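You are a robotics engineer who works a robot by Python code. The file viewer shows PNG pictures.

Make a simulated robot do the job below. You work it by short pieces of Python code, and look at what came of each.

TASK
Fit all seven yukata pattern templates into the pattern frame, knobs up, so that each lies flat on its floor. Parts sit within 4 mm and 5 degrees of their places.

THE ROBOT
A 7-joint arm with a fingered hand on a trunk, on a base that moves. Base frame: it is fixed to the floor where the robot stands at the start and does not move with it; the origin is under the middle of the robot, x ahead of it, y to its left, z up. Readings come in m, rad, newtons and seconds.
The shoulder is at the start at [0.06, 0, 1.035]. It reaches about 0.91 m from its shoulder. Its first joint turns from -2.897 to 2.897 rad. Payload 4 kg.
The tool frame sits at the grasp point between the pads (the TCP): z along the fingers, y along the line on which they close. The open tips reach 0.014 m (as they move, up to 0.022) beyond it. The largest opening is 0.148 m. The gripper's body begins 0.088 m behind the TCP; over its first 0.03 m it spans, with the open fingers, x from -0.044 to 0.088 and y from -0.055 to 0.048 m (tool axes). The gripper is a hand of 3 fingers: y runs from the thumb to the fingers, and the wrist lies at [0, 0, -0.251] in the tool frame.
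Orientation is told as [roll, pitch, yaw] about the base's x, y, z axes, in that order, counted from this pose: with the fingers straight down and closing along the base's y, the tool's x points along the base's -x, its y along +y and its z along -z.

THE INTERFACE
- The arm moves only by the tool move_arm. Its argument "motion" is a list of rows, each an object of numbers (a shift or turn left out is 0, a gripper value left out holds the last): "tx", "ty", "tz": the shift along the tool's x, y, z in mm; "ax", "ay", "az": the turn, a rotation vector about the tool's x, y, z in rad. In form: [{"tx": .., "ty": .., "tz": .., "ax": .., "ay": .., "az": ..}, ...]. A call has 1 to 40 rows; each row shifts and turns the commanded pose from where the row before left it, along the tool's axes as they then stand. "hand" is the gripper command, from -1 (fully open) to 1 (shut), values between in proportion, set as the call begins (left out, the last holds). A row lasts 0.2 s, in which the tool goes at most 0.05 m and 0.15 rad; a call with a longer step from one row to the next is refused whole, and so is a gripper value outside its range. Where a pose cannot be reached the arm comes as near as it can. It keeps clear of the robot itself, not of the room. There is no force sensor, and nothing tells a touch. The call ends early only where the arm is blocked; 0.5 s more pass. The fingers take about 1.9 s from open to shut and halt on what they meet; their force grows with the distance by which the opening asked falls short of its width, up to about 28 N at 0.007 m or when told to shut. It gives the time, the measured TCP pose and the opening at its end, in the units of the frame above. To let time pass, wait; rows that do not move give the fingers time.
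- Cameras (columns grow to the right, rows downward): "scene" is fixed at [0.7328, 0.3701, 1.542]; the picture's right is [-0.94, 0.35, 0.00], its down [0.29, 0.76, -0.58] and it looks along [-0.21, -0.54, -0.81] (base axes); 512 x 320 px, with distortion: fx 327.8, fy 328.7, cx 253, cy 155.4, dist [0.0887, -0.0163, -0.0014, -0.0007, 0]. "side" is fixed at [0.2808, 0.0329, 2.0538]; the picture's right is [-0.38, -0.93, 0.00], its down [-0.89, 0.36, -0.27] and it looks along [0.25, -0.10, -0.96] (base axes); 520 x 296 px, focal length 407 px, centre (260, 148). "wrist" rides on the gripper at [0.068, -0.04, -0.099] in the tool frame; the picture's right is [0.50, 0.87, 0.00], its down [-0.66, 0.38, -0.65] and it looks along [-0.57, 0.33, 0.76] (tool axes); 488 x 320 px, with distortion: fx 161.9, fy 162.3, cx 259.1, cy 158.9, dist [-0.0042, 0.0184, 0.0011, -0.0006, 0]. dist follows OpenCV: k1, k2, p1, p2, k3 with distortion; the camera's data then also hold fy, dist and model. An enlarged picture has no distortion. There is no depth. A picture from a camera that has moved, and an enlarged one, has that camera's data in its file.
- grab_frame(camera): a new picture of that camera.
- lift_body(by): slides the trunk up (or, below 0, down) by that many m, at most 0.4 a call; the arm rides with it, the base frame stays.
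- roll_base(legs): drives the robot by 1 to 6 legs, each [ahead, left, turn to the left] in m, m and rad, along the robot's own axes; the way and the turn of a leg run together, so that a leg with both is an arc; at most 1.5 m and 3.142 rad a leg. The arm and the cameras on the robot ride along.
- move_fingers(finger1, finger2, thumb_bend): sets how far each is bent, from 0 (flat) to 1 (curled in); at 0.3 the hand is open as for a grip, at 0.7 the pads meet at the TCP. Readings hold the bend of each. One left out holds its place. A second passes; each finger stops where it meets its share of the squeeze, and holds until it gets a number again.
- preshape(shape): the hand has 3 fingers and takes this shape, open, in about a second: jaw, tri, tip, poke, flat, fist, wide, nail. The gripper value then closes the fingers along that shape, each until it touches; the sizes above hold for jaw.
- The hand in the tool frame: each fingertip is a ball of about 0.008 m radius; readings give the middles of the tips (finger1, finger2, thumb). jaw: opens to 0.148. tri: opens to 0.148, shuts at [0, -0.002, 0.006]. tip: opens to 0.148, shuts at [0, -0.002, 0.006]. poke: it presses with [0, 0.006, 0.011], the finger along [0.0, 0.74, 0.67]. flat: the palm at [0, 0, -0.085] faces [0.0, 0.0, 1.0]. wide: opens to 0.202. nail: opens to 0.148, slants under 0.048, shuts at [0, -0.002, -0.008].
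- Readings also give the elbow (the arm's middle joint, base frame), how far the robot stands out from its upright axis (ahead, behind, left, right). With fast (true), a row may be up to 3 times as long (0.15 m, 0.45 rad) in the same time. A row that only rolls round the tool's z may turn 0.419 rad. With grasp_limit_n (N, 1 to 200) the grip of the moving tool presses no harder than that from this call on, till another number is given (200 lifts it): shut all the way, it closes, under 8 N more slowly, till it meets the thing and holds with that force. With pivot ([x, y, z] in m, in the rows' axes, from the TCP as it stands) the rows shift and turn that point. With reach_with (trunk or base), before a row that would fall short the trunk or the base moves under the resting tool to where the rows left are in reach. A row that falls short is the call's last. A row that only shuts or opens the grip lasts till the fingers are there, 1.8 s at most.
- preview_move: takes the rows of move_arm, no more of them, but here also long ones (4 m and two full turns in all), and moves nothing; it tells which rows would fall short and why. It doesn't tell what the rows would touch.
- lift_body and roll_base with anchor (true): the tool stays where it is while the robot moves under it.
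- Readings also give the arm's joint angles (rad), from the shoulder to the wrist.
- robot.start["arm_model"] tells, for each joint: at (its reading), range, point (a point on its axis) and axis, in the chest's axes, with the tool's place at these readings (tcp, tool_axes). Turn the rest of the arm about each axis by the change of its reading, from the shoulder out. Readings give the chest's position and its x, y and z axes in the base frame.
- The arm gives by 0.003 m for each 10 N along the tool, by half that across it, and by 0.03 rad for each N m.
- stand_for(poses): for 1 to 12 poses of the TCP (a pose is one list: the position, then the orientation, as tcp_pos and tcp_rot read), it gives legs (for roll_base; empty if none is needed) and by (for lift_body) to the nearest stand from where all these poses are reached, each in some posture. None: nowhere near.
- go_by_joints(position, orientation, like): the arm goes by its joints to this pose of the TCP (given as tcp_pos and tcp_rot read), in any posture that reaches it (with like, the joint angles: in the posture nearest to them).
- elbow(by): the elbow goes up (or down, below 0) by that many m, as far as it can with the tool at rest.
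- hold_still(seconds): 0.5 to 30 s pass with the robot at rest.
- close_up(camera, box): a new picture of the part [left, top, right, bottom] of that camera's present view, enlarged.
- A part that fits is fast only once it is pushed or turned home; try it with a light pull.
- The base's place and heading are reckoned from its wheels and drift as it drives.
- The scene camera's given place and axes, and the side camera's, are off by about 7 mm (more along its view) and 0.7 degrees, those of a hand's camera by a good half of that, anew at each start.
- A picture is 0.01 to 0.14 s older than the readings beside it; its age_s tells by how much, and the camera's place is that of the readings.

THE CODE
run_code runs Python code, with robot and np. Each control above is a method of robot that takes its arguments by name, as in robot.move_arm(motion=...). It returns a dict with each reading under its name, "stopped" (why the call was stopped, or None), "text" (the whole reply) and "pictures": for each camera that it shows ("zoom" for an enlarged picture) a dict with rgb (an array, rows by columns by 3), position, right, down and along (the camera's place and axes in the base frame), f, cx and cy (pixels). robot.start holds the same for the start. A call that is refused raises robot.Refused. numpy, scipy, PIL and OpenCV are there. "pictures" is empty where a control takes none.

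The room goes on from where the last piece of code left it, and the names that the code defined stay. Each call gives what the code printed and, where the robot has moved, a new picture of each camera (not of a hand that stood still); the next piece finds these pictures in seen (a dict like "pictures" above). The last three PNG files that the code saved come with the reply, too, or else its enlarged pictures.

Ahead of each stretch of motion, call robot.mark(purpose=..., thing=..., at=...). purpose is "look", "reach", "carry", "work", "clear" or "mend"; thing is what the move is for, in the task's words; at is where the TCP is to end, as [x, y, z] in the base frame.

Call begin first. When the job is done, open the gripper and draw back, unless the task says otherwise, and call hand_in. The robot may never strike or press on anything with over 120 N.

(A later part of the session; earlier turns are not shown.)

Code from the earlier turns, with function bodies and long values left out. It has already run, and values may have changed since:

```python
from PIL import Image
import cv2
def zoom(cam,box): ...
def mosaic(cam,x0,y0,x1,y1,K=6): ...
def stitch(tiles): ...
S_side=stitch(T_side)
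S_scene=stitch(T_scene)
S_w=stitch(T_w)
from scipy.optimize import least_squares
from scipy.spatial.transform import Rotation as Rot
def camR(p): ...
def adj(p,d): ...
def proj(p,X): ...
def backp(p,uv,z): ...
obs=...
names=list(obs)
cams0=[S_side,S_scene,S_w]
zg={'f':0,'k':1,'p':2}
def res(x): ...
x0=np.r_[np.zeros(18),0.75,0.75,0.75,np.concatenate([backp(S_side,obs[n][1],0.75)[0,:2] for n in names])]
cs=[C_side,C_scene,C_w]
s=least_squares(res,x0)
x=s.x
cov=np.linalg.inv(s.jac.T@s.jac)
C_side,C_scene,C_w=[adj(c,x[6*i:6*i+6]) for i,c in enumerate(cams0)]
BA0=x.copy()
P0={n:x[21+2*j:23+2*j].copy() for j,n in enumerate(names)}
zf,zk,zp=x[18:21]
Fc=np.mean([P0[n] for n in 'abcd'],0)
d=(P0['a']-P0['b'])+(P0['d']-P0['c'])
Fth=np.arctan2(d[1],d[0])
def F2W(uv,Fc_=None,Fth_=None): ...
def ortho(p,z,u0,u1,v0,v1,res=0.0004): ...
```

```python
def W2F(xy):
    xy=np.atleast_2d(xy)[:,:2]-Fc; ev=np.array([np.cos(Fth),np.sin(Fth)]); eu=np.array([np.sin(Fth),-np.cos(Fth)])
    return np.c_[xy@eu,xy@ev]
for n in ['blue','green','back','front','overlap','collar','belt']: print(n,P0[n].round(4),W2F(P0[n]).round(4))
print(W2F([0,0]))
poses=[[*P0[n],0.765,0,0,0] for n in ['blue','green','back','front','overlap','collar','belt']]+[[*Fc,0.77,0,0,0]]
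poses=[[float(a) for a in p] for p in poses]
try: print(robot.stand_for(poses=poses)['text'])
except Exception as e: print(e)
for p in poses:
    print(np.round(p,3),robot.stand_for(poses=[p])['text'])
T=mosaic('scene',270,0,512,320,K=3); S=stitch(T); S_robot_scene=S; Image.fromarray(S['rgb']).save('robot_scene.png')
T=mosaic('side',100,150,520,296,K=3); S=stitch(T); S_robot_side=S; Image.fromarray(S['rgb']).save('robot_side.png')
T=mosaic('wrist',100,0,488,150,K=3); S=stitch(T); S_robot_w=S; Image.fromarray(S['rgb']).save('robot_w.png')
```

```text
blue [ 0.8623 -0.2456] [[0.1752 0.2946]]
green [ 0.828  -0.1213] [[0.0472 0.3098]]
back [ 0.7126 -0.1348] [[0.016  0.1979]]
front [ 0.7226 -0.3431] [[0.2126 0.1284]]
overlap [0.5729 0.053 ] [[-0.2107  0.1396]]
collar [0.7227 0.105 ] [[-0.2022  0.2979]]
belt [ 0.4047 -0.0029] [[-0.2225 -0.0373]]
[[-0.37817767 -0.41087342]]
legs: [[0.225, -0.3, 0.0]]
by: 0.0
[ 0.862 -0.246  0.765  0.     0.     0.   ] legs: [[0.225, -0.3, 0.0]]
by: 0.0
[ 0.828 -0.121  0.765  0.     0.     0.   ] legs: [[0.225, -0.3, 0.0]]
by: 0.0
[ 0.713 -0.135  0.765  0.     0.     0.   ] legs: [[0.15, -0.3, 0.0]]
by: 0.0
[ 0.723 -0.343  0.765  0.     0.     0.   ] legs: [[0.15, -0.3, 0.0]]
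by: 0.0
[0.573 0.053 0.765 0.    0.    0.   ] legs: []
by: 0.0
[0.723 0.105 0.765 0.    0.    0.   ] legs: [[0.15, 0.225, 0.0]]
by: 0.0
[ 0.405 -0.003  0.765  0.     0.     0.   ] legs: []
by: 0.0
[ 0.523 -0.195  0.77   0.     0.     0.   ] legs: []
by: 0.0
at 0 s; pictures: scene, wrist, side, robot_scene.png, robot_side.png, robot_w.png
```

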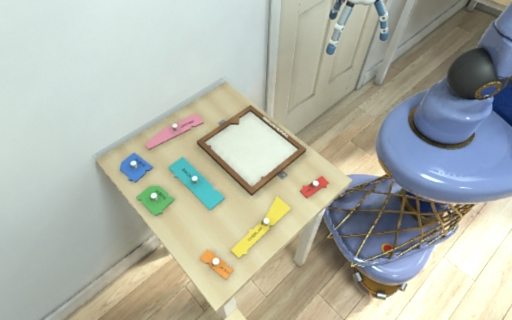

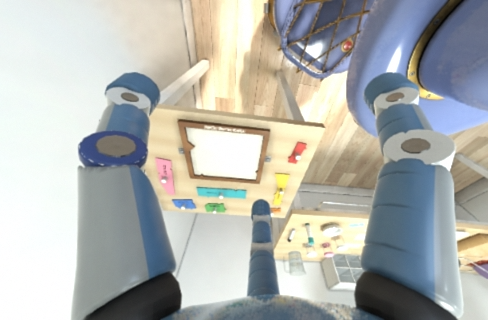

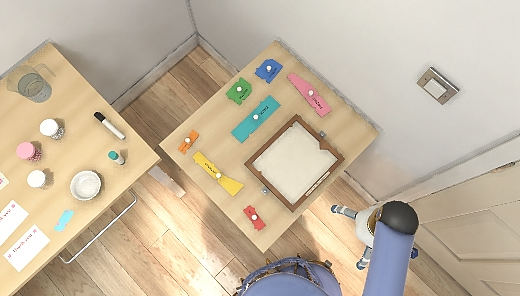

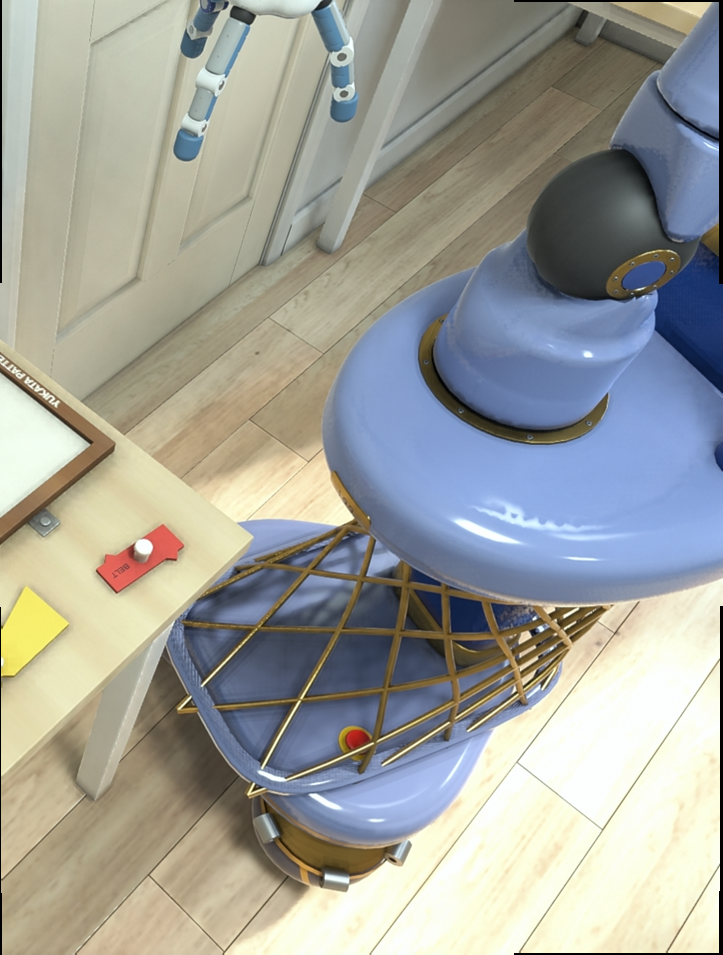

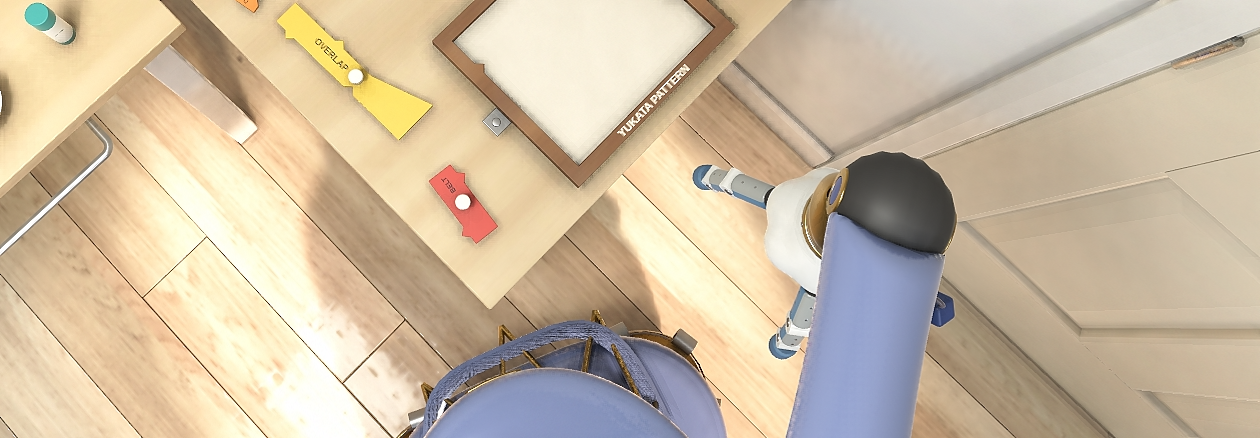

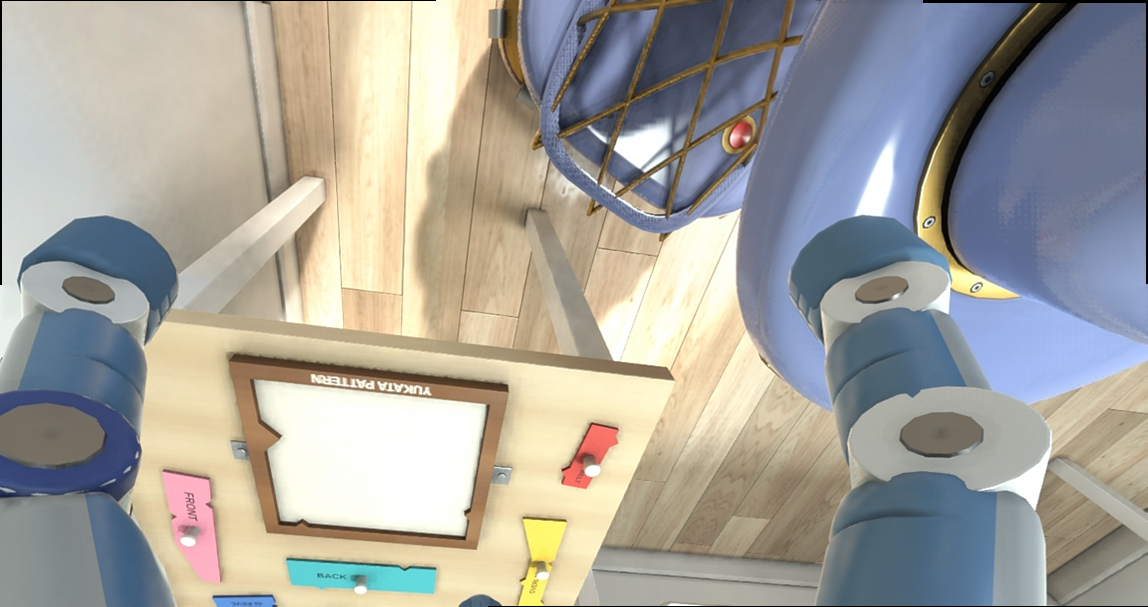

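```python
Rs=adj(S_robot_scene,BA0[6:12]); Rd=adj(S_robot_side,BA0[0:6]); Rw=adj(S_robot_w,BA0[12:18])
def tri(pairs):
    A=np.zeros((3,3)); b=np.zeros(3); L=[]
    for p,uv in pairs:
        d=camR(p)@np.array([(uv[0]-p['cx'])/p['f'],(uv[1]-p['cy'])/p['f'],1]); d/=np.linalg.norm(d)
        M=np.eye(3)-np.outer(d,d); A+=M; b+=M@p['position']; L.append((M,p['position']))
    X=np.linalg.solve(A,b); return X,[round(float(np.linalg.norm(M@(X-o))),4) for M,o in L]
def show(n,X): print(n,np.round(X,3).tolist(),'uv',W2F(X).round(3).tolist())
show('leg NL w',backp(Rw,[(527,210),(546,210)],0)); show('leg NL s',backp(Rs,[(78,783),(95,799),(110,785)],0))
show('leg NR w',backp(Rw,[(303,177),(325,180),(325,200)],0))
show('baseboard w',backp(Rw,[(272,5),(300,310)],0))
show('baseboard scene',backp(Rs,[(262,263),(60,425),(290,250),(570,30)],0))
show('other leg',backp(Rs,[(332,252)],0))
show('table corner',tri([(Rs,(252,537)),(Rw,(674,380)),(Rd,(490,309))])[0])
print('emblem',tri([(Rs,(348,498)),(Rw,(767,362))]))
print('basket tips',tri([(Rs,(179,712)),(Rd,(502,325))]),tri([(Rs,(249,796)),(Rd,(424,384))]),tri([(Rw,(590,213)),(Rd,(502,325))]))
print('estop',tri([(Rs,(357,740)),(Rw,(740,135))]))
for z in (0.78,0.82,0.86):
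    print(z); show(' side disc',backp(Rd,[(425,437),(480,380),(545,367),(610,385),(665,437)],z))
    show(' scene disc',backp(Rs,[(470,268),(380,315),(323,420),(370,535),(480,598),(600,606),(720,578)],z))
    show(' w disc',backp(Rw,[(820,0),(765,110),(738,250),(765,355),(830,408)],z))
show('wheel side',backp(Rd,[(690,340),(722,405),(660,330)],0.1))
show('wheel scene',backp(Rs,[(258,830),(335,888),(408,855)],0.1))
show('wheel w',backp(Rw,[(490,20),(520,100)],0.1))
```

```text
leg NL w [[0.35, -0.042, 0.0], [0.33, -0.007, 0.0]] uv [[-0.207, -0.102], [-0.246, -0.108]]
leg NL s [[0.378, -0.024, 0.0], [0.364, 0.008, 0.0], [0.333, -0.004, 0.0]] uv [[-0.213, -0.07], [-0.248, -0.071], [-0.249, -0.104]]
leg NR w [[0.525, -0.47, 0.0], [0.508, -0.429, 0.0], [0.543, -0.418, 0.0]] uv [[0.255, -0.102], [0.211, -0.103], [0.214, -0.066]]
baseboard w [[0.304, -0.589, 0.0], [0.8, -0.394, 0.0]] uv [[0.282, -0.352], [0.289, 0.181]]
baseboard scene [[-0.482, -0.93, 0.0], [0.12, -0.673, 0.0], [-0.562, -0.944, 0.0], [-1.741, -1.431, 0.0]] uv [[0.3, -1.209], [0.29, -0.554], [0.283, -1.288], [0.289, -2.564]]
other leg [[-0.646, -0.906, 0.0]] uv [[0.216, -1.352]]
table corner [0.294, 0.012, 0.739] uv [[-0.278, -0.135]]
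emblem (array([0.22641709, 0.02860802, 0.79405731]), [0.0047, 0.0047])
basket tips (array([ 2.69793875e-01, -7.47723137e-05,  2.55894450e-01]), [0.0026, 0.0026]) (array([0.23841166, 0.13179812, 0.25632425]), [0.0019, 0.0019]) (array([ 0.26832643, -0.00125297,  0.25513409]), [0.0032, 0.0032])
estop (array([0.07214423, 0.12174395, 0.26939793]), [0.0008, 0.0008])
0.78
 side disc [[0.204, 0.119, 0.78], [0.233, 0.048, 0.78], [0.22, -0.016, 0.78], [0.179, -0.07, 0.78], [0.114, -0.1, 0.78]] uv [[-0.411, -0.177], [-0.335, -0.177], [-0.28, -0.214], [-0.246, -0.271], [-0.243, -0.343]]
 scene disc [[-0.081, -0.187, 0.78], [0.051, -0.162, 0.78], [0.184, -0.062, 0.78], [0.216, 0.065, 0.78], [0.164, 0.152, 0.78], [0.073, 0.194, 0.78], [-0.043, 0.208, 0.78]] uv [[-0.236, -0.557], [-0.209, -0.425], [-0.251, -0.264], [-0.356, -0.186], [-0.456, -0.202], [-0.53, -0.27], [-0.587, -0.372]]
 w disc [[0.075, -0.117, 0.78], [0.121, -0.103, 0.78], [0.184, -0.054, 0.78], [0.229, 0.03, 0.78], [0.235, 0.123, 0.78]] uv [[-0.241, -0.386], [-0.237, -0.338], [-0.259, -0.261], [-0.32, -0.188], [-0.403, -0.147]]
0.82
 side disc [[0.207, 0.116, 0.82], [0.235, 0.048, 0.82], [0.222, -0.015, 0.82], [0.182, -0.066, 0.82], [0.119, -0.096, 0.82]] uv [[-0.408, -0.175], [-0.334, -0.175], [-0.281, -0.211], [-0.248, -0.267], [-0.245, -0.337]]
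 scene disc [[-0.039, -0.158, 0.82], [0.086, -0.134, 0.82], [0.212, -0.04, 0.82], [0.243, 0.081, 0.82], [0.193, 0.163, 0.82], [0.107, 0.203, 0.82], [-0.003, 0.217, 0.82]] uv [[-0.247, -0.507], [-0.222, -0.381], [-0.261, -0.229], [-0.361, -0.156], [-0.456, -0.17], [-0.526, -0.235], [-0.58, -0.332]]
 w disc [[0.087, -0.134, 0.82], [0.128, -0.122, 0.82], [0.183, -0.078, 0.82], [0.223, -0.003, 0.82], [0.229, 0.08, 0.82]] uv [[-0.221, -0.381], [-0.217, -0.339], [-0.237, -0.27], [-0.291, -0.205], [-0.365, -0.169]]
0.86
 side disc [[0.209, 0.114, 0.86], [0.236, 0.047, 0.86], [0.224, -0.013, 0.86], [0.186, -0.063, 0.86], [0.124, -0.091, 0.86]] uv [[-0.404, -0.174], [-0.333, -0.174], [-0.281, -0.209], [-0.25, -0.263], [-0.247, -0.33]]
 scene disc [[0.003, -0.129, 0.86], [0.122, -0.106, 0.86], [0.24, -0.017, 0.86], [0.269, 0.097, 0.86], [0.223, 0.175, 0.86], [0.141, 0.212, 0.86], [0.037, 0.225, 0.86]] uv [[-0.258, -0.457], [-0.234, -0.338], [-0.272, -0.195], [-0.366, -0.125], [-0.456, -0.139], [-0.521, -0.2], [-0.573, -0.291]]
 w disc [[0.099, -0.151, 0.86], [0.135, -0.14, 0.86], [0.183, -0.101, 0.86], [0.218, -0.036, 0.86], [0.223, 0.036, 0.86]] uv [[-0.201, -0.377], [-0.198, -0.339], [-0.215, -0.279], [-0.262, -0.222], [-0.327, -0.191]]
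wheel side [[0.139, -0.265, 0.1], [0.034, -0.269, 0.1], [0.17, -0.228, 0.1]] uv [[-0.081, -0.382], [-0.116, -0.481], [-0.103, -0.339]]
wheel scene [[0.19, 0.151, 0.1], [0.132, 0.255, 0.1], [0.013, 0.253, 0.1]] uv [[-0.446, -0.178], [-0.564, -0.193], [-0.607, -0.303]]
wheel w [[0.141, -0.261, 0.1], [0.201, -0.166, 0.1]] uv [[-0.083, -0.379], [-0.148, -0.287]]
at 0 s; pictures: none, as the robot has not moved
```

```python
from scipy.ndimage import map_coordinates, gaussian_filter1d
def px2uv(pts): 
    pts=np.array(pts,float); return np.c_[-0.28+pts[:,0]*0.0004,0.38-pts[:,1]*0.0004]
rough={
'back':[(500,394),(862,386),(878,369),(896,385),(978,383),(980,515),(624,523),(606,505),(589,524),(503,525)],
'front':[(1210,367),(1268,374),(1303,555),(1290,664),(1269,680),(1283,703),(1263,853),(1145,838),(1157,758),(1177,743),(1162,722)],
'overlap':[(128,323),(200,322),(204,479),(222,495),(205,512),(208,620),(272,797),(140,799),(136,623),(152,606),(135,590),(130,393),(112,378),(129,360)],
'green':[(712,106),(858,92),(877,107),(893,88),(918,85),(931,202),(892,251),(793,260),(775,244),(759,264),(728,267),(718,165),(700,151),(715,133)],
'blue':[(1028,145),(1061,140),(1075,121),(1094,135),(1190,121),(1241,158),(1257,274),(1051,304),(1046,268),(1062,249),(1042,234)],
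'collar':[(86,189),(210,165),(231,178),(244,158),(290,150),(303,220),(155,249),(134,235),(120,256),(100,259)],
'belt':[(121,937),(193,945),(190,973),(204,991),(186,1006),(168,1151),(96,1142),(99,1119),(84,1101),(103,1087)],
}
def sample(p,X):
    uv=proj(p,X); img=p['rgb']
    return np.stack([map_coordinates(img[...,c],[uv[:,1],uv[:,0]],order=1,output=np.float32,mode='nearest') for c in range(3)],1)
def edge_profile(p,a,b,z,w=0.003,m=0.002,step=0.00005,n=None):
    # a,b world xy; polygon clockwise seen from above -> outward normal is to the left
    L=np.linalg.norm(b-a); t=(b-a)/L; nrm=np.array([-t[1],t[0]])
    ss=np.linspace(m,L-m,n or max(4,int(L/0.0005))); ds=np.arange(-w,w+1e-9,step)
    XY=a+ss[:,None,None]*t+ds[None,:,None]*nrm
    col=sample(p,np.c_[XY.reshape(-1,2),np.full(XY.shape[0]*XY.shape[1],z)]).reshape(len(ss),len(ds),3)
    return ss,ds,col,t,nrm
from PIL import ImageDraw
def plot_profiles(lst,fn):
    W=360;H=200; im=Image.new('RGB',(W*4,H*((len(lst)+3)//4)),'white'); d=ImageDraw.Draw(im)
    for i,(lab,ds,pr) in enumerate(lst):
        ox,oy=(i%4)*W,(i//4)*H; sx=lambda v:ox+(v-ds[0])/(ds[-1]-ds[0])*(W-10)
        for g in np.arange(np.ceil(ds[0]*1000),ds[-1]*1000+.01): d.line([sx(g/1000),oy,sx(g/1000),oy+H-10],fill=(0,0,0) if g==0 else (210,210,210))
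        for c,cc in enumerate(['red','green','blue']): d.line([(sx(v),oy+(H-10)*(1-y/255)) for v,y in zip(ds,pr[:,c])],fill=cc)
        d.text((ox+3,oy+H-22),lab,fill='black')
    im.save(fn)
lst=[]
V=F2W(px2uv(rough['back']))
for cn,p in [('side',C_side),('scene',C_scene)]:
    for i in (0,4,5,9):
        ss,ds,col,t,nrm=edge_profile(p,V[i],V[(i+1)%len(V)],zp); lst.append((f'back {cn} {i}',ds,col.mean(0)))
V=np.array([P0[n] for n in 'abcd'])
for cn,p in [('side',C_side),('scene',C_scene)]:
    for i,(a,b) in enumerate([((-0.09,0.096),(0.05,0.096)),((0.108,0.08),(0.108,0.0)),((0.09,-0.096),(-0.09,-0.096)),((-0.108,-0.08),(-0.108,0.03))]):
        ss,ds,col,t,nrm=edge_profile(p,F2W(a)[0],F2W(b)[0],zf,w=0.007); lst.append((f'frame {cn} {i}',ds,col.mean(0)))
plot_profiles(lst,'prof.png')
def crop(p,c,r,K=6):
    c=np.array(c); x0,y0=int(c[0]-r),int(c[1]-r); return cv2.resize(p['rgb'][y0:y0+2*r,x0:x0+2*r],None,fx=K,fy=K,interpolation=cv2.INTER_CUBIC)
Image.fromarray(np.hstack([crop(S_scene,(385,196),40),crop(S_w,(228,610),40),crop(S_w,(914,305),40)])).save('knobs.png')
```

```text
at 0 s; pictures: prof.png, knobs.png
```

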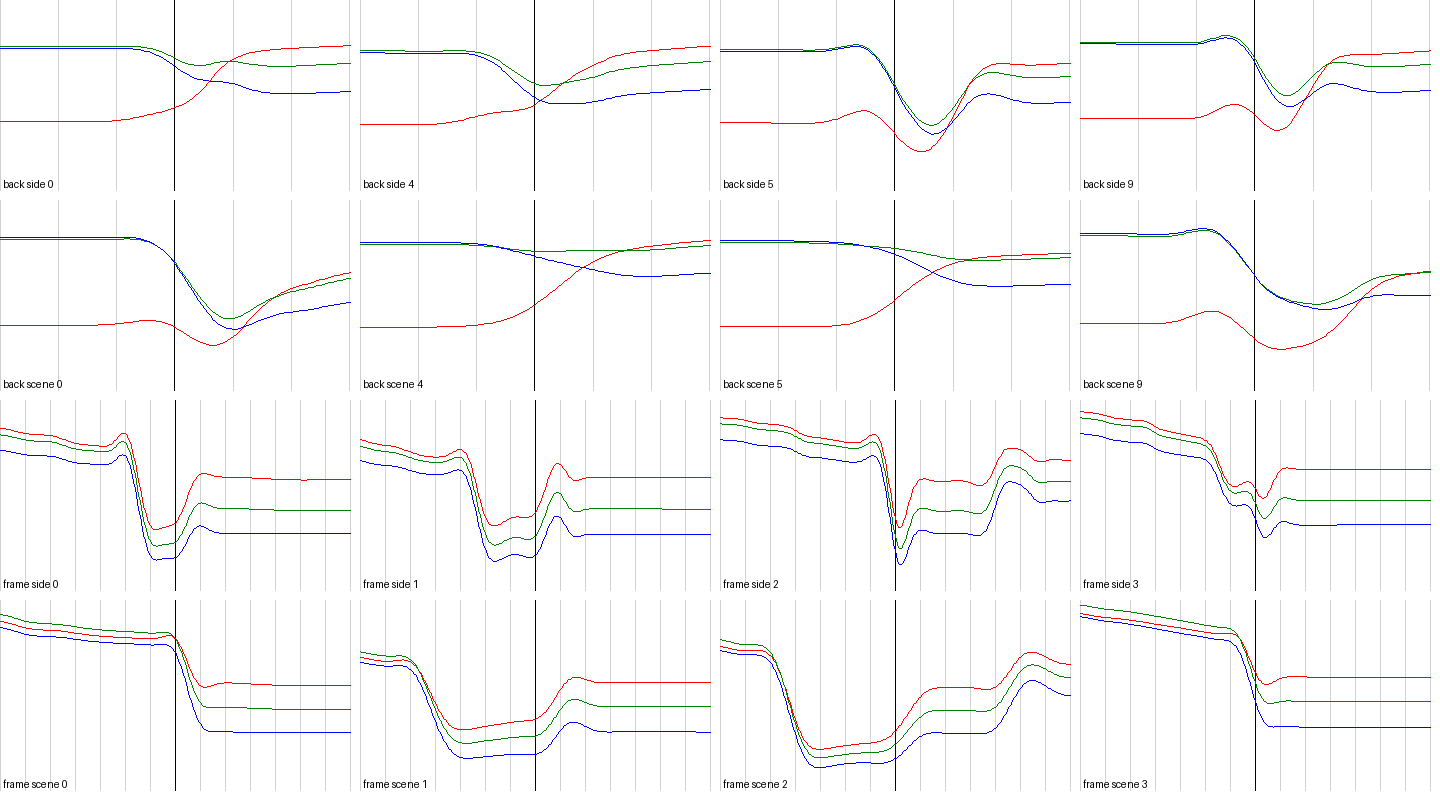

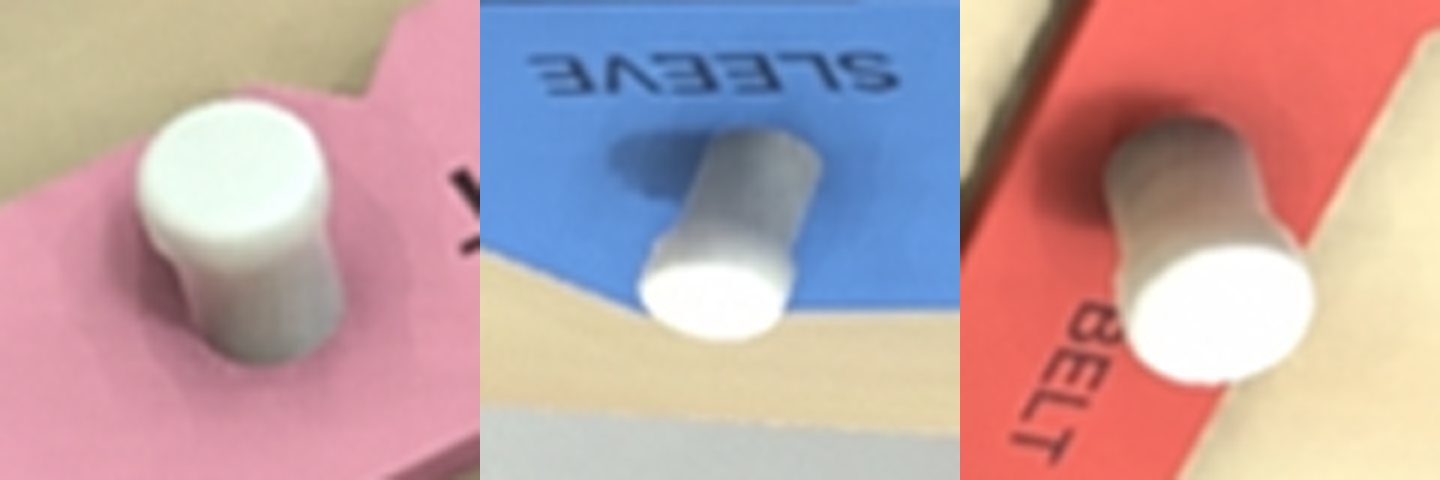

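```python
def find_edge(ds,pr,win=0.0012):
    g=np.linalg.norm(gaussian_filter1d(pr,3,axis=0,order=1),axis=1)
    m=np.abs(ds)<win; gm=g[m].max()
    idx=[i for i in np.where(m)[0] if g[i]>=g[i-1] and g[i]>=g[i+1] and g[i]>0.4*gm]
    if not idx: return np.nan
    i=idx[0]; den=g[i-1]-2*g[i]+g[i+1]
    return ds[i]+(0.5*(g[i-1]-g[i+1])/den if den else 0)*(ds[1]-ds[0])
def fit_poly(p,V,z,win=0.0012,w=0.003):
    lines=[]
    for i in range(len(V)):
        a,b=V[i],V[(i+1)%len(V)]
        ss,ds,col,t,nrm=edge_profile(p,a,b,z,m=0.0018,w=w)
        k=max(2,min(12,len(ss)//10)); S=[];D=[]
        for ch in np.array_split(np.arange(len(ss)),k):
            e=find_edge(ds,col[ch].mean(0),win)
            if np.isfinite(e): S.append(ss[ch].mean());D.append(e)
        S=np.array(S);D=np.array(D); L=np.linalg.norm(b-a)
        if len(S)>=3:
            f=least_squares(lambda q:(q[0]+q[1]*S-D)/0.0001,[np.median(D),0],loss='cauchy').x
        elif len(S): f=[D.mean(),0]
        else: f=[0,0]
        lines.append((a+nrm*f[0],b+nrm*(f[0]+f[1]*L)))
    out=[]
    for i in range(len(V)):
        (a,b),(c,d)=lines[i-1],lines[i]
        s_=np.linalg.solve(np.c_[b-a,c-d],c-a); out.append(a+s_[0]*(b-a))
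    return np.array(out)
def rot2(t): return np.array([[np.cos(t),-np.sin(t)],[np.sin(t),np.cos(t)]])
POLY={}
for n,r in rough.items():
    V=F2W(px2uv(r)); out=[]
    for p in (C_side,C_scene):
        W=fit_poly(p,V,zp); W=fit_poly(p,W,zp,win=0.0008); out.append(W2F(W))
    POLY[n]=out
turn={'back':-90,'front':0,'overlap':180,'green':0,'blue':0,'collar':0,'belt':-90}
def long_angle(V):
    E=np.roll(V,-1,0)-V; L=np.linalg.norm(E,axis=1); a=np.arctan2(E[:,1],E[:,0])
    a0=(a[np.argmax(L)]+np.pi/4)%(np.pi/2)-np.pi/4
    d=(a-a0+np.pi/4)%(np.pi/2)-np.pi/4; m=(np.abs(d)<0.05)
    return a0+np.sum(d[m]*L[m]**3)/np.sum(L[m]**3)
np.set_printoptions(linewidth=220,suppress=True)
for n in rough:
    k=W2F(P0[n])[0]
    for V in POLY[n]:
        a=long_angle(V); Lc=(V-k)@rot2(np.radians(turn[n])-a).T
        print(n,round(np.degrees(a),2),(Lc*1000).round(1).tolist())
```

```text
back 1.32 [[26.7, 95.4], [27.1, -49.9], [33.3, -56.0], [26.4, -63.5], [27.0, -95.3], [-26.3, -95.2], [-25.8, 46.6], [-18.2, 53.9], [-25.8, 61.0], [-26.0, 95.6]]
back 1.36 [[26.8, 95.2], [26.9, -49.7], [33.5, -56.2], [26.9, -63.3], [26.7, -96.0], [-26.3, -96.0], [-26.3, 46.5], [-18.8, 53.6], [-26.1, 60.5], [-26.2, 95.3]]
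front -7.72 [[-22.8, 103.1], [0.3, 103.2], [24.0, 31.7], [24.1, -11.1], [17.3, -17.9], [23.9, -26.1], [24.0, -87.7], [-23.1, -87.7], [-22.8, -55.3], [-15.6, -48.3], [-22.8, -40.7]]
front -7.64 [[-22.4, 103.4], [0.9, 103.5], [25.0, 31.1], [24.9, -11.2], [18.1, -18.0], [24.9, -26.4], [24.9, -87.9], [-22.5, -87.8], [-22.2, -55.1], [-15.3, -48.3], [-22.4, -40.7]]
overlap 1.49 [[15.5, -111.7], [-13.5, -111.8], [-13.6, -48.3], [-20.2, -42.1], [-13.5, -35.7], [-13.4, 8.4], [-37.0, 79.2], [15.7, 79.0], [15.5, 8.7], [8.2, 1.4], [15.4, -5.8], [15.6, -83.8], [22.7, -90.0], [15.5, -97.2]]
overlap 1.51 [[15.4, -111.7], [-13.6, -111.6], [-13.8, -48.6], [-20.8, -42.0], [-13.6, -35.1], [-13.7, 8.5], [-37.4, 79.6], [15.6, 79.5], [15.4, 8.9], [8.4, 1.8], [15.3, -5.1], [15.4, -83.6], [22.5, -89.8], [15.4, -97.0]]
green 5.98 [[-39.7, 32.5], [18.0, 32.3], [26.0, 24.5], [34.0, 32.3], [43.1, 32.4], [43.2, -15.1], [25.8, -32.6], [-12.0, -32.7], [-19.4, -24.6], [-27.4, -32.8], [-39.6, -32.7], [-39.7, 8.8], [-46.2, 14.9], [-39.6, 21.3]]
green 6.0 [[-39.5, 31.9], [19.0, 31.8], [26.1, 24.8], [33.4, 31.8], [43.8, 32.0], [43.8, -15.1], [26.0, -32.9], [-12.9, -33.0], [-19.6, -25.7], [-26.9, -33.1], [-39.4, -33.0], [-39.6, 7.9], [-46.4, 14.4], [-39.5, 21.1]]
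blue 8.39 [[-39.5, 33.7], [-26.4, 33.7], [-20.2, 40.0], [-13.4, 33.4], [25.7, 33.3], [43.1, 15.6], [43.1, -31.2], [-39.5, -31.2], [-39.4, -16.5], [-32.0, -9.9], [-39.4, -2.5]]
blue 8.42 [[-39.5, 33.9], [-26.7, 33.9], [-19.8, 40.9], [-12.8, 33.9], [26.5, 33.6], [43.9, 16.1], [44.0, -31.2], [-39.3, -31.2], [-39.2, -16.4], [-31.9, -9.9], [-39.2, -2.5]]
collar 10.81 [[-41.6, 14.8], [8.3, 14.6], [15.9, 7.6], [22.9, 14.9], [41.1, 15.0], [41.3, -13.7], [-19.1, -13.8], [-26.3, -6.6], [-33.6, -14.0], [-41.6, -13.7]]
collar 11.02 [[-41.8, 14.9], [8.6, 14.7], [16.0, 7.8], [22.7, 14.7], [41.0, 14.9], [41.2, -14.2], [-18.5, -14.3], [-26.2, -6.7], [-33.9, -14.5], [-41.7, -14.2]]
belt -6.73 [[41.0, 14.3], [41.0, -14.2], [30.3, -14.3], [23.8, -20.7], [16.8, -14.0], [-41.2, -14.1], [-41.2, 14.4], [-32.5, 14.3], [-26.0, 21.2], [-19.6, 14.3]]
belt -6.75 [[41.0, 14.2], [41.1, -15.1], [29.7, -15.2], [23.3, -21.5], [16.4, -15.0], [-42.0, -15.0], [-41.9, 14.2], [-32.9, 14.1], [-26.3, 21.1], [-19.9, 14.2]]
at 0 s; pictures: none, as the robot has not moved
```

```python
def orthoW(p,z,x0,x1,y0,y1,res=0.001):
    ys=np.arange(y1,y0,-res); xs=np.arange(x1,x0,-res); Y,X=np.meshgrid(ys,xs)
    uv=proj(p,np.c_[X.ravel(),Y.ravel(),np.full(X.size,z)]).astype(np.float32)
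    im=cv2.remap(p['rgb'],uv[:,0].reshape(X.shape),uv[:,1].reshape(X.shape),cv2.INTER_LINEAR)
    for g in np.arange(-0.4,0.41,0.1):
        c=(255,0,0) if abs(g)<1e-6 else (0,0,0)
        cv2.line(im,(int((y1-g)/res),0),(int((y1-g)/res),im.shape[0]),c,1); cv2.line(im,(0,int((x1-g)/res)),(im.shape[1],int((x1-g)/res)),c,1)
    return im
a=np.hstack([orthoW(p,0.80,-0.15,0.35,-0.33,0.33,0.0013) for p in (Rd,Rs,Rw)])
b=np.hstack([orthoW(p,0.25,-0.15,0.35,-0.33,0.33,0.0013) for p in (Rd,Rs,Rw)])
c=np.hstack([orthoW(p,0.08,-0.15,0.35,-0.33,0.33,0.0013) for p in (Rd,Rs,Rw)])
Image.fromarray(np.vstack([a,b,c])).save('base.png')
AM=robot.start['arm_model']
def FK(q,all=False):
    R=np.eye(3); t=np.zeros(3); pts=[]
    for i in range(7):
        p=np.array(AM['point'][i]); ax=np.array(AM['axis'][i]); ax=ax/np.linalg.norm(ax)
        pts.append(R@p+t)
        Ri=Rot.from_rotvec(ax*(q[i]-AM['at'][i])).as_matrix()
        t=t+R@(p-Ri@p); R=R@Ri
    P=R@np.array(AM['tcp'])+t; Ax=R@np.array(AM['tool_axes']).T
    return (P,Ax,pts) if all else (P,Ax)
for q4 in (0.035,0.2,0.4,0.6,0.8,1.0,1.2,2.0,2.566):
    P,Ax,pts=FK([0,0,0,q4,0,0,0],True); print(q4,np.linalg.norm(pts[5]-pts[1]).round(4))
```

```text
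0.035 0.6611
0.2 0.6639
0.4 0.6613
0.6 0.6521
0.8 0.6363
1.0 0.6142
1.2 0.586
2.0 0.4182
2.566 0.2577
at 0 s; pictures: base.png
```

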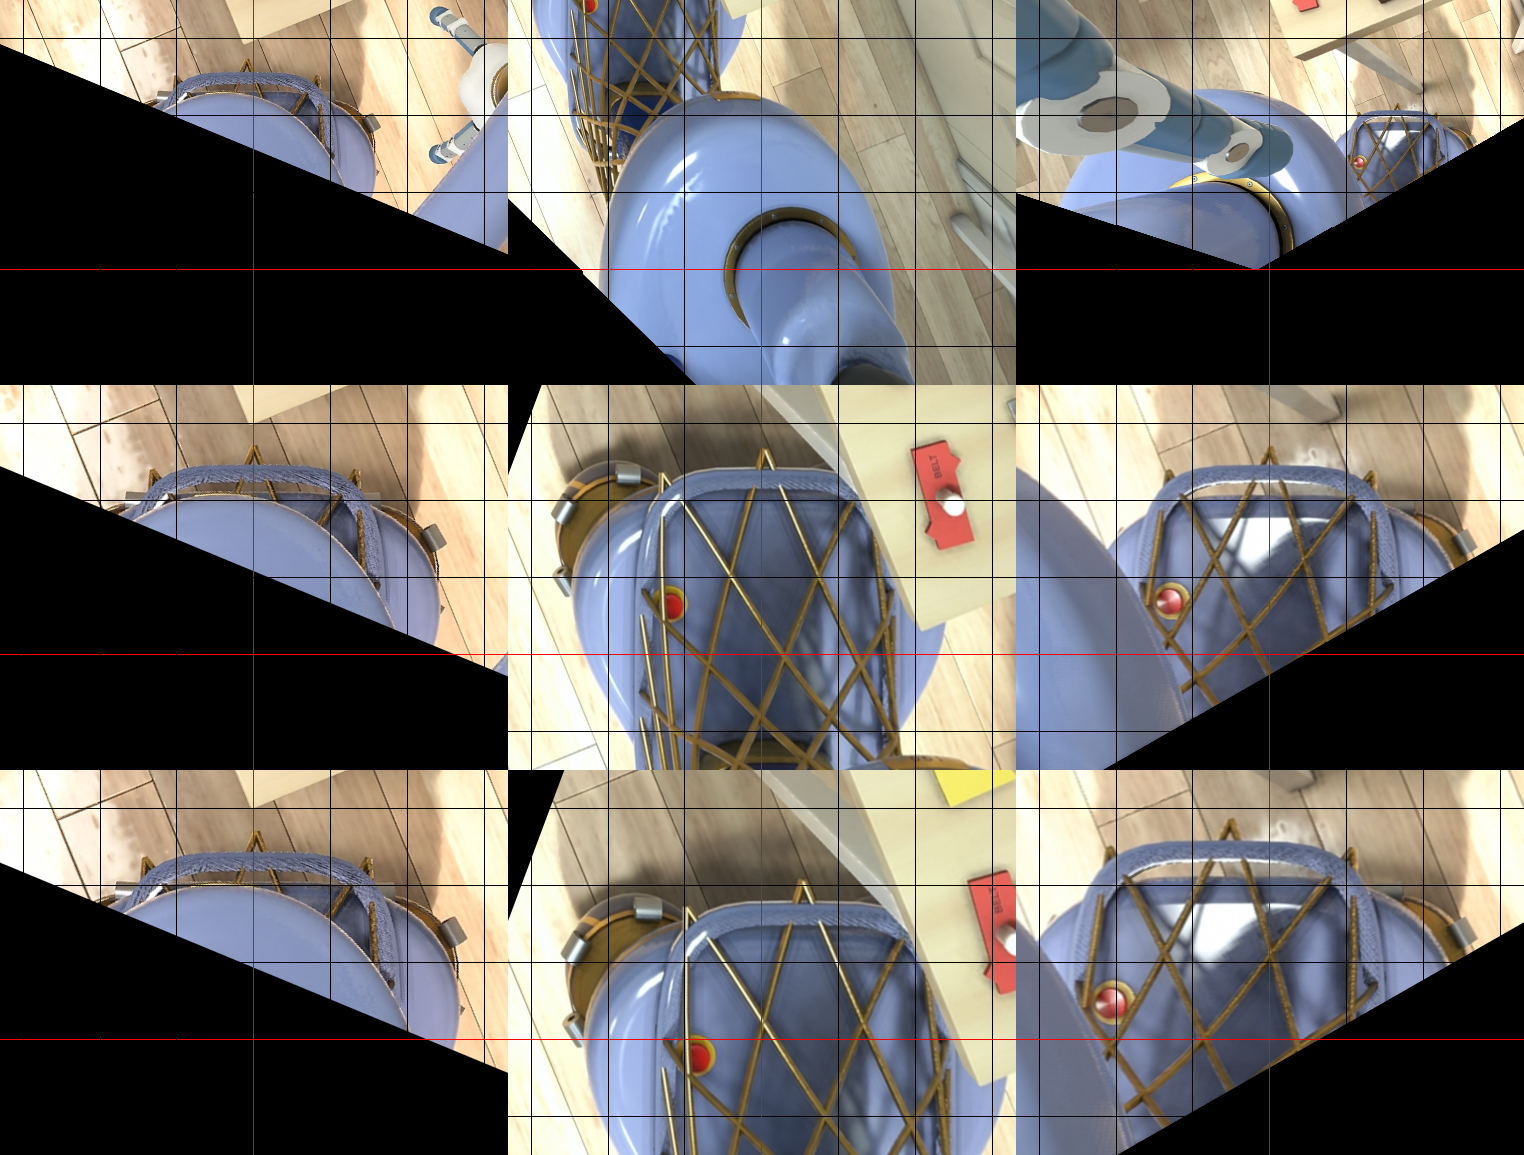

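```python
def fit_poly_dir(p,V,z,**k): return fit_poly(p,V,z,**k)
# inner outline, counter-clockwise so that 'inside' is the wood
inner=np.array([(-108.2,96.3),(-108.2,61),(-101.4,54),(-108.2,47),(-108.2,-96.3),(108.3,-96.3),(108.3,-47.5),(90.5,-29.8),(108.3,-12),(108.3,96.3),(88.5,96.3),(81.5,89.3),(74.5,96.3)])/1000
outer=np.array([(-123.8,111.4),(123.8,111.4),(123.8,-111.4),(-123.8,-111.4)])/1000
FR={}
for cn,p in [('side',C_side),('scene',C_scene),('w',C_w)]:
    for nm,V in (('in',inner),('out',outer)):
        W=fit_poly(p,F2W(V),zf,win=0.0015); W=fit_poly(p,W,zf,win=0.0008); FR[cn,nm]=W2F(W); print(cn,nm,(W2F(W)*1000).round(1).tolist())
LOC={}; ANG0={}
for n in rough:
    k=W2F(P0[n])[0]; Ls=[];As=[]
    for V in POLY[n]:
        a=long_angle(V); Ls.append((V-k)@rot2(np.radians(turn[n])-a).T); As.append(a-np.radians(turn[n]))
    LOC[n]=np.mean(Ls,0); ANG0[n]=np.mean(As)
# place by bounding edges
def bb(n,iu,iv): return LOC[n][iu,0].mean(),LOC[n][iv,1].mean()
TG={}
cu={'back':(-81,[0,1,4],[5,6,9]),'front':(-30,[2,3,5,6],[0,7,8,10]),'overlap':(9,[0,7,8,10,11,13],[1,2,4,5])}
for n,(c,i1,i2) in cu.items():
    L=LOC[n]; TG[n]=np.array([c/1000-(L[i1,0].mean()+L[i2,0].mean())/2,-(np.sort(L[:,1])[:2].mean()+np.sort(L[:,1])[-2:].mean())/2])
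for n,(cv,iu1,iu2,iv1,iv2) in {'blue':(-63,[0,7,8,10],[5,6],[0,1,3,4],[6,7]),'green':(3,[0,10,11,13],[4,5],[0,1,3,4],[6,7,9,10]),'belt':(51,[5,6],[0,1],[0,6,7,9],[1,2,4,5]),'collar':(81,[0,9],[4,5],[0,1,3,4],[5,6,8,9])}.items():
    L=LOC[n]; TG[n]=np.array([0.066-(L[iu1,0].mean()+L[iu2,0].mean())/2,cv/1000-(L[iv1,1].mean()+L[iv2,1].mean())/2])
COL={'back':(70,190,190),'front':(240,150,170),'overlap':(250,225,90),'green':(100,180,100),'blue':(80,130,210),'collar':(245,160,80),'belt':(230,90,85)}
def draw_layout(polys,fn,fin=None):
    S=5000; im=Image.new('RGB',(1200,1060),(140,90,55)); d=ImageDraw.Draw(im); tp=lambda V:[(600+S*a,530-S*b) for a,b in V]
    d.polygon(tp(FIN if fin is None else fin),fill='white')
    for n,V in polys.items(): d.polygon(tp(V),fill=COL[n])
    im.save(fn)
FIN=(FR['side','in']+FR['scene','in'])/2
draw_layout({n:LOC[n]+TG[n] for n in LOC},'layout.png')
for n in LOC: print(n,(TG[n]*1000).round(1),round(np.degrees(ANG0[n]),2),((LOC[n]+TG[n])*1000).round(1).tolist())
```

```text
side in [[-108.7, 96.3], [-108.9, 60.1], [-102.3, 53.3], [-108.9, 46.5], [-108.6, -96.7], [109.5, -96.3], [109.4, -48.2], [90.6, -29.6], [109.3, -11.7], [109.1, 96.7], [88.7, 96.8], [82.4, 90.5], [76.3, 96.7]]
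side out [[-123.8, 111.7], [123.4, 112.3], [123.9, -111.2], [-123.4, -111.8]]
scene in [[-108.1, 96.3], [-108.0, 60.6], [-101.2, 53.7], [-108.1, 46.6], [-107.5, -96.9], [109.4, -96.0], [109.1, -47.5], [91.2, -29.5], [109.0, -11.9], [108.6, 96.8], [89.3, 96.9], [81.4, 89.0], [73.6, 96.7]]
scene out [[-123.6, 111.3], [124.1, 112.0], [125.0, -111.3], [-122.9, -112.3]]
w in [[-108.4, 95.9], [-108.6, 60.9], [-101.7, 53.8], [-108.6, 46.7], [-108.5, -96.5], [109.2, -95.8], [109.1, -47.3], [91.1, -29.5], [109.0, -11.7], [108.7, 97.0], [88.9, 96.8], [82.1, 90.0], [75.4, 96.7]]
w out [[-123.8, 111.5], [124.6, 112.5], [124.0, -111.1], [-123.7, -111.9]]
back [-81.4   0.1] 91.34 [[-54.6, 95.5], [-54.4, -49.6], [-47.9, -56.0], [-54.7, -63.2], [-54.5, -95.5], [-107.7, -95.5], [-107.4, 46.7], [-99.9, 53.9], [-107.3, 60.9], [-107.4, 95.5]]
front [-30.9  -7.8] -7.68 [[-53.5, 95.5], [-30.3, 95.6], [-6.4, 23.6], [-6.4, -18.9], [-13.2, -25.7], [-6.5, -34.0], [-6.5, -95.6], [-53.7, -95.5], [-53.4, -63.0], [-46.4, -56.0], [-53.5, -48.5]]
overlap [ 8.1 16.2] -178.5 [[23.5, -95.5], [-5.5, -95.5], [-5.6, -32.2], [-12.5, -25.8], [-5.5, -19.2], [-5.5, 24.6], [-29.2, 95.6], [23.7, 95.5], [23.5, 25.0], [16.3, 17.8], [23.4, 10.7], [23.5, -67.5], [30.6, -73.7], [23.5, -80.9]]
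green [64.   3.4] 5.99 [[24.4, 35.5], [82.5, 35.4], [90.1, 28.0], [97.8, 35.4], [107.5, 35.6], [107.5, -11.8], [90.0, -29.4], [51.6, -29.5], [44.6, -21.8], [36.9, -29.6], [24.5, -29.5], [24.4, 11.7], [17.8, 18.1], [24.5, 24.6]]
blue [ 63.9 -64.3] 8.41 [[24.4, -30.5], [37.4, -30.4], [43.9, -23.8], [50.8, -30.6], [90.0, -30.8], [107.4, -48.4], [107.5, -95.4], [24.5, -95.4], [24.6, -80.7], [32.0, -74.2], [24.6, -66.8]]
collar [66.2 80.6] 10.91 [[24.5, 95.4], [74.7, 95.3], [82.2, 88.3], [89.0, 95.4], [107.3, 95.6], [107.5, 66.6], [47.5, 66.6], [40.0, 74.0], [32.5, 66.4], [24.6, 66.7]]
belt [66.3 51.2] 83.26 [[107.3, 65.4], [107.3, 36.5], [96.3, 36.4], [89.8, 30.1], [82.9, 36.6], [24.7, 36.6], [24.7, 65.5], [33.6, 65.4], [40.1, 72.3], [46.5, 65.4]]
at 0 s; pictures: layout.png
```

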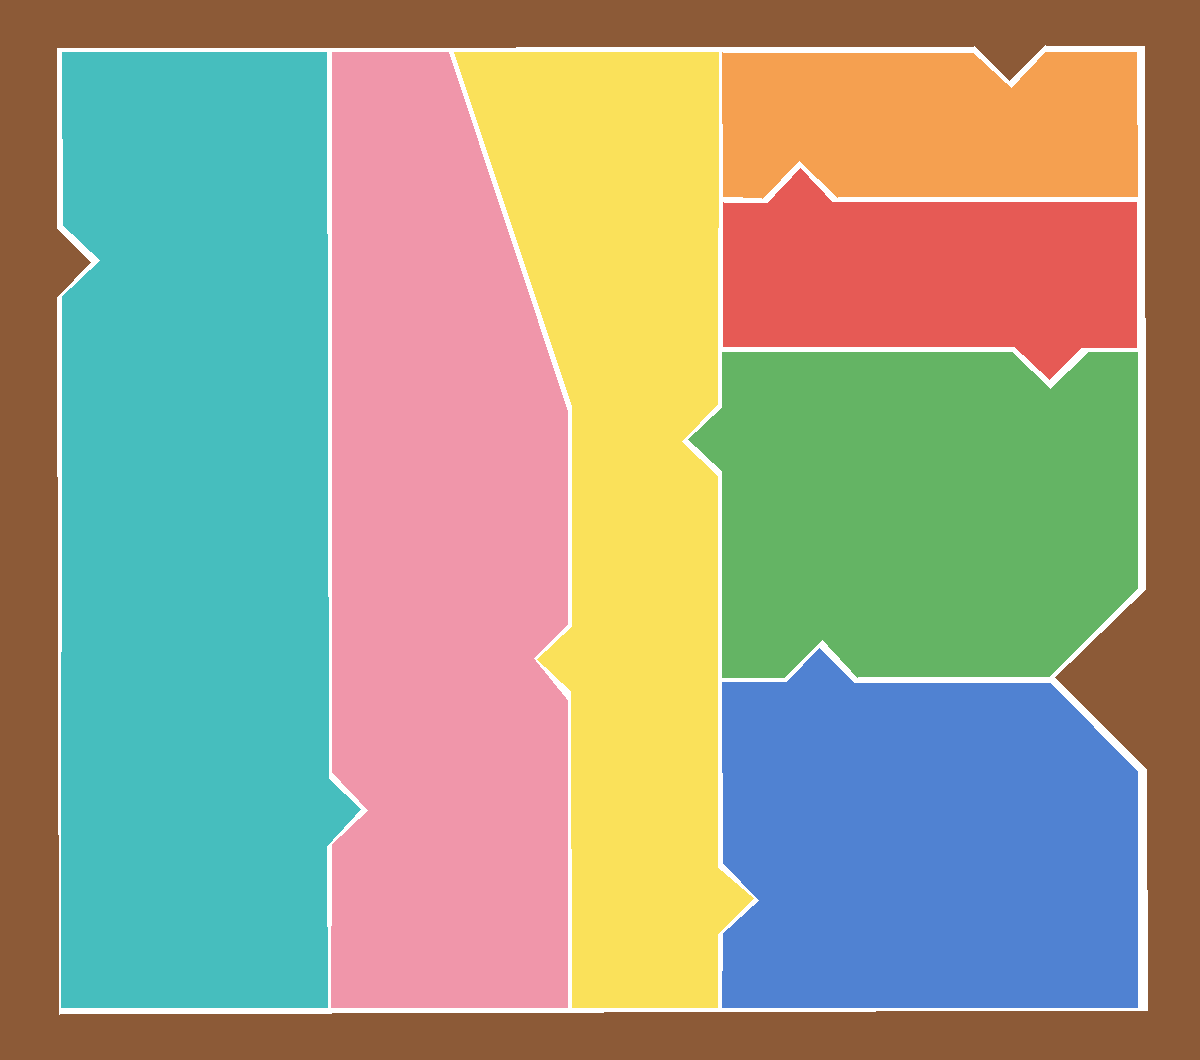

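```python
R0=np.diag([-1.,1,-1])
def Rof(rpy): return Rot.from_euler('xyz',rpy).as_matrix()@R0
def Rpsi(psi): return Rof([0,0,psi])
ST=robot.start; LOG=[]
def upd(r):
    global ST
    ST=r; LOG.append({k:v for k,v in r.items() if k!='pictures'})
    print('t',r['clock'],'pos',r['tcp_pos'],'rot',r['tcp_rot'],'gap',r['finger_gap'],'stopped',r['stopped'],'q',r['joint angles'],'chest',r['chest position'])
    return r
def hand_for(gap): return float(np.clip(1-2*gap/0.148,-1,1))
def rows_from(poses,p0,Rr):
    rows=[]; p=np.array(p0,float); R=Rr
    for q,Q in poses:
        t=R.T@(q-p)*1000; a=Rot.from_matrix(R.T@Q).as_rotvec()
        rows.append(dict(tx=float(t[0]),ty=float(t[1]),tz=float(t[2]),ax=float(a[0]),ay=float(a[1]),az=float(a[2]))); p,R=q,Q
    return rows
def ease(n):
    if n<=2: return np.arange(1,n+1)/n
    w=np.minimum(np.minimum(np.arange(n)+0.8,n-np.arange(n)-0.4),2.2); return np.cumsum(w)/w.sum()
def path(p0,Rr,pts,dpsi=0.0,R1=None,vmax=0.045,wmax=0.14,turn=(0,1),blend=0.03):
    # polyline with rounded corners; yaw change dpsi (about base z) spread over the part 'turn' of the way
    P=[np.array(p0,float)]+[np.array(p,float) for p in pts]; dense=[P[0]]
    for i in range(1,len(P)-1):
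        a,b,c=P[i-1],P[i],P[i+1]; la,lc=np.linalg.norm(b-a),np.linalg.norm(c-b)
        A=b+(a-b)*min(blend/la,0.5); C=b+(c-b)*min(blend/lc,0.5)
        dense+=[(1-s)**2*A+2*s*(1-s)*b+s*s*C for s in np.linspace(0,1,9)]
    dense.append(P[-1]); dense=np.array(dense)
    L=np.r_[0,np.cumsum(np.linalg.norm(np.diff(dense,axis=0),axis=1))]; Lt=max(L[-1],1e-9)
    rest=np.zeros(3) if R1 is None else Rot.from_matrix(R1@(Rot.from_rotvec([0,0,dpsi]).as_matrix()@Rr).T).as_rotvec()
    for n in range(1,41):
        out=[]
        for s in ease(n):
            q=np.array([np.interp(s*Lt,L,dense[:,k]) for k in range(3)]) if L[-1]>0 else P[0]
            f=np.clip((s-turn[0])/(turn[1]-turn[0]),0,1)
            out.append((q,Rot.from_rotvec(rest*f).as_matrix()@Rot.from_rotvec([0,0,dpsi*f]).as_matrix()@Rr))
        rows=rows_from(out,p0,Rr)
        if all(np.linalg.norm([r['tx'],r['ty'],r['tz']])<=vmax*1000 and np.linalg.norm([r['ax'],r['ay'],r['az']])<=wmax for r in rows): return rows
    raise ValueError('too long')
def cur(): return np.array(ST['tcp_pos']),Rof(ST['tcp_rot'])
robot.mark(purpose='reach',thing='BACK template',at=[float(P0['back'][0]),float(P0['back'][1]),0.765])
upd(robot.lift_body(by=0.05,anchor=True))
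p,R=cur()
rows=path(p,R,[[0.44,-0.05,0.93]],R1=Rpsi(0))
print(robot.preview_move(motion=rows)['text'])
r=upd(robot.move_arm(motion=rows,hand=hand_for(0.034)))
print(r['text'])
```

```text
t 1.2 pos [0.25, -0.2292, 1.0458] rot [0.001, -0.001, 0.0] gap 0.148 stopped None q [0.302, -0.134, -0.536, 2.199, -0.079, 1.061, -2.367] chest [-0.0002, -0.0007, 1.0831]
every row is in reach
fingertips at the last pose, as now bent (base frame): [[0.367, -0.01, 0.923], [0.509, -0.01, 0.923], [0.438, -0.133, 0.923]]
t 3.5 pos [0.4389, -0.0526, 0.9304] rot [0.001, 0.001, 0.0] gap 0.0376 stopped None q [-0.033, 0.312, -0.192, 2.089, 0.086, 0.75, -1.784] chest [0.0, 0.0004, 1.083]
clock: 3.5
tcp_pos: [0.4389, -0.0526, 0.9304]
tcp_rot: [0.001, 0.001, 0.0]
finger_gap: 0.0376
shape: jaw
bend: [0.67, 0.67, 0.59]
fingertips: [[0.0139, 0.0081, 0.0014], [-0.0144, 0.0093, 0.0013], [0.0004, -0.0244, 0.0037]]
joint angles: [-0.033, 0.312, -0.192, 2.089, 0.086, 0.75, -1.784]
elbow: [0.1996, -0.0007, 1.3927]
joints allow a turn about the tool's z of: [5.76, -2.269]
trunk travel left (down, up): [-0.52, 0.07]
robot x, y, heading: [-0.0016, -0.0001, -0.001]
stands out: [0.497, 0.285, 0.316, 0.261]
chest position: [0.0, 0.0004, 1.083]
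chest axes: [[1.0, 0.0, -0.0001], [0.0, 1.0, 0.0], [0.0001, 0.0, 1.0]]
at 3 s; pictures: scene, wrist, side
```

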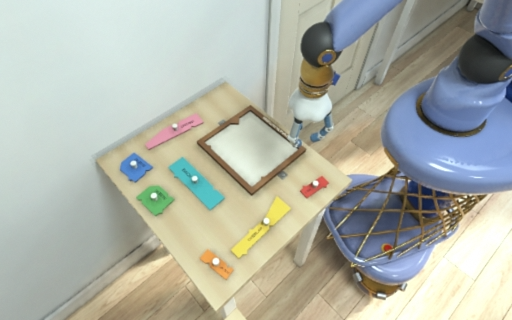

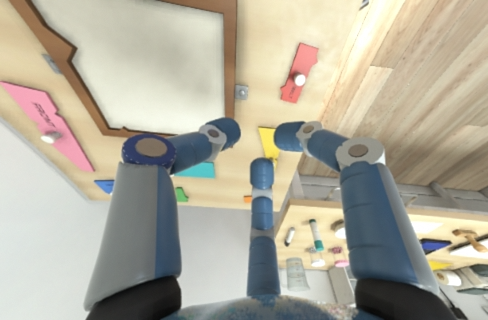

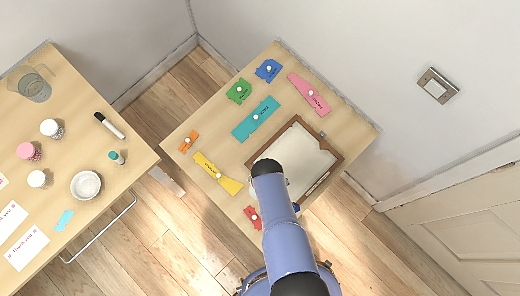

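```python
def zoom_full(cam,K=3):
    p0=robot.start['pictures'][cam]; H,W=p0['rgb'].shape[:2]
    return stitch(mosaic(cam,0,0,W,H,K=K))
W1=zoom_full('wrist',4); W1['st']=LOG[-1]
Image.fromarray(cv2.resize(W1['rgb'],None,fx=0.7,fy=0.7,interpolation=cv2.INTER_AREA)).save('w1.png')
S1=stitch(mosaic('scene',270,85,345,170)); Image.fromarray(S1['rgb']).save('s1.png')
print({a:b for a,b in W1.items() if a not in('rgb','st')},W1['rgb'].shape)
P,Ax=FK(ST['joint angles']); print(P+np.array(ST['chest position']))
P,Ax=FK(LOG[0]['joint angles']); print(P+np.array(LOG[0]['chest position']))
```

```text
{'position': array([ 0.3711, -0.0914,  1.0285]), 'right': array([-0.5015,  0.8652, -0.0014]), 'down': array([0.6554, 0.381 , 0.6521]), 'along': array([ 0.5647,  0.3261, -0.7581]), 'f': np.float64(650.5), 'cx': np.float64(972.1432477593803), 'cy': np.float64(634.6390432098766), 'age_s': 0.035} (1275, 1867, 3)
[ 0.43875126 -0.05109375  0.92946576]
[ 0.24841311 -0.23039616  1.04382812]
at 3 s; pictures: w1.png, s1.png
```

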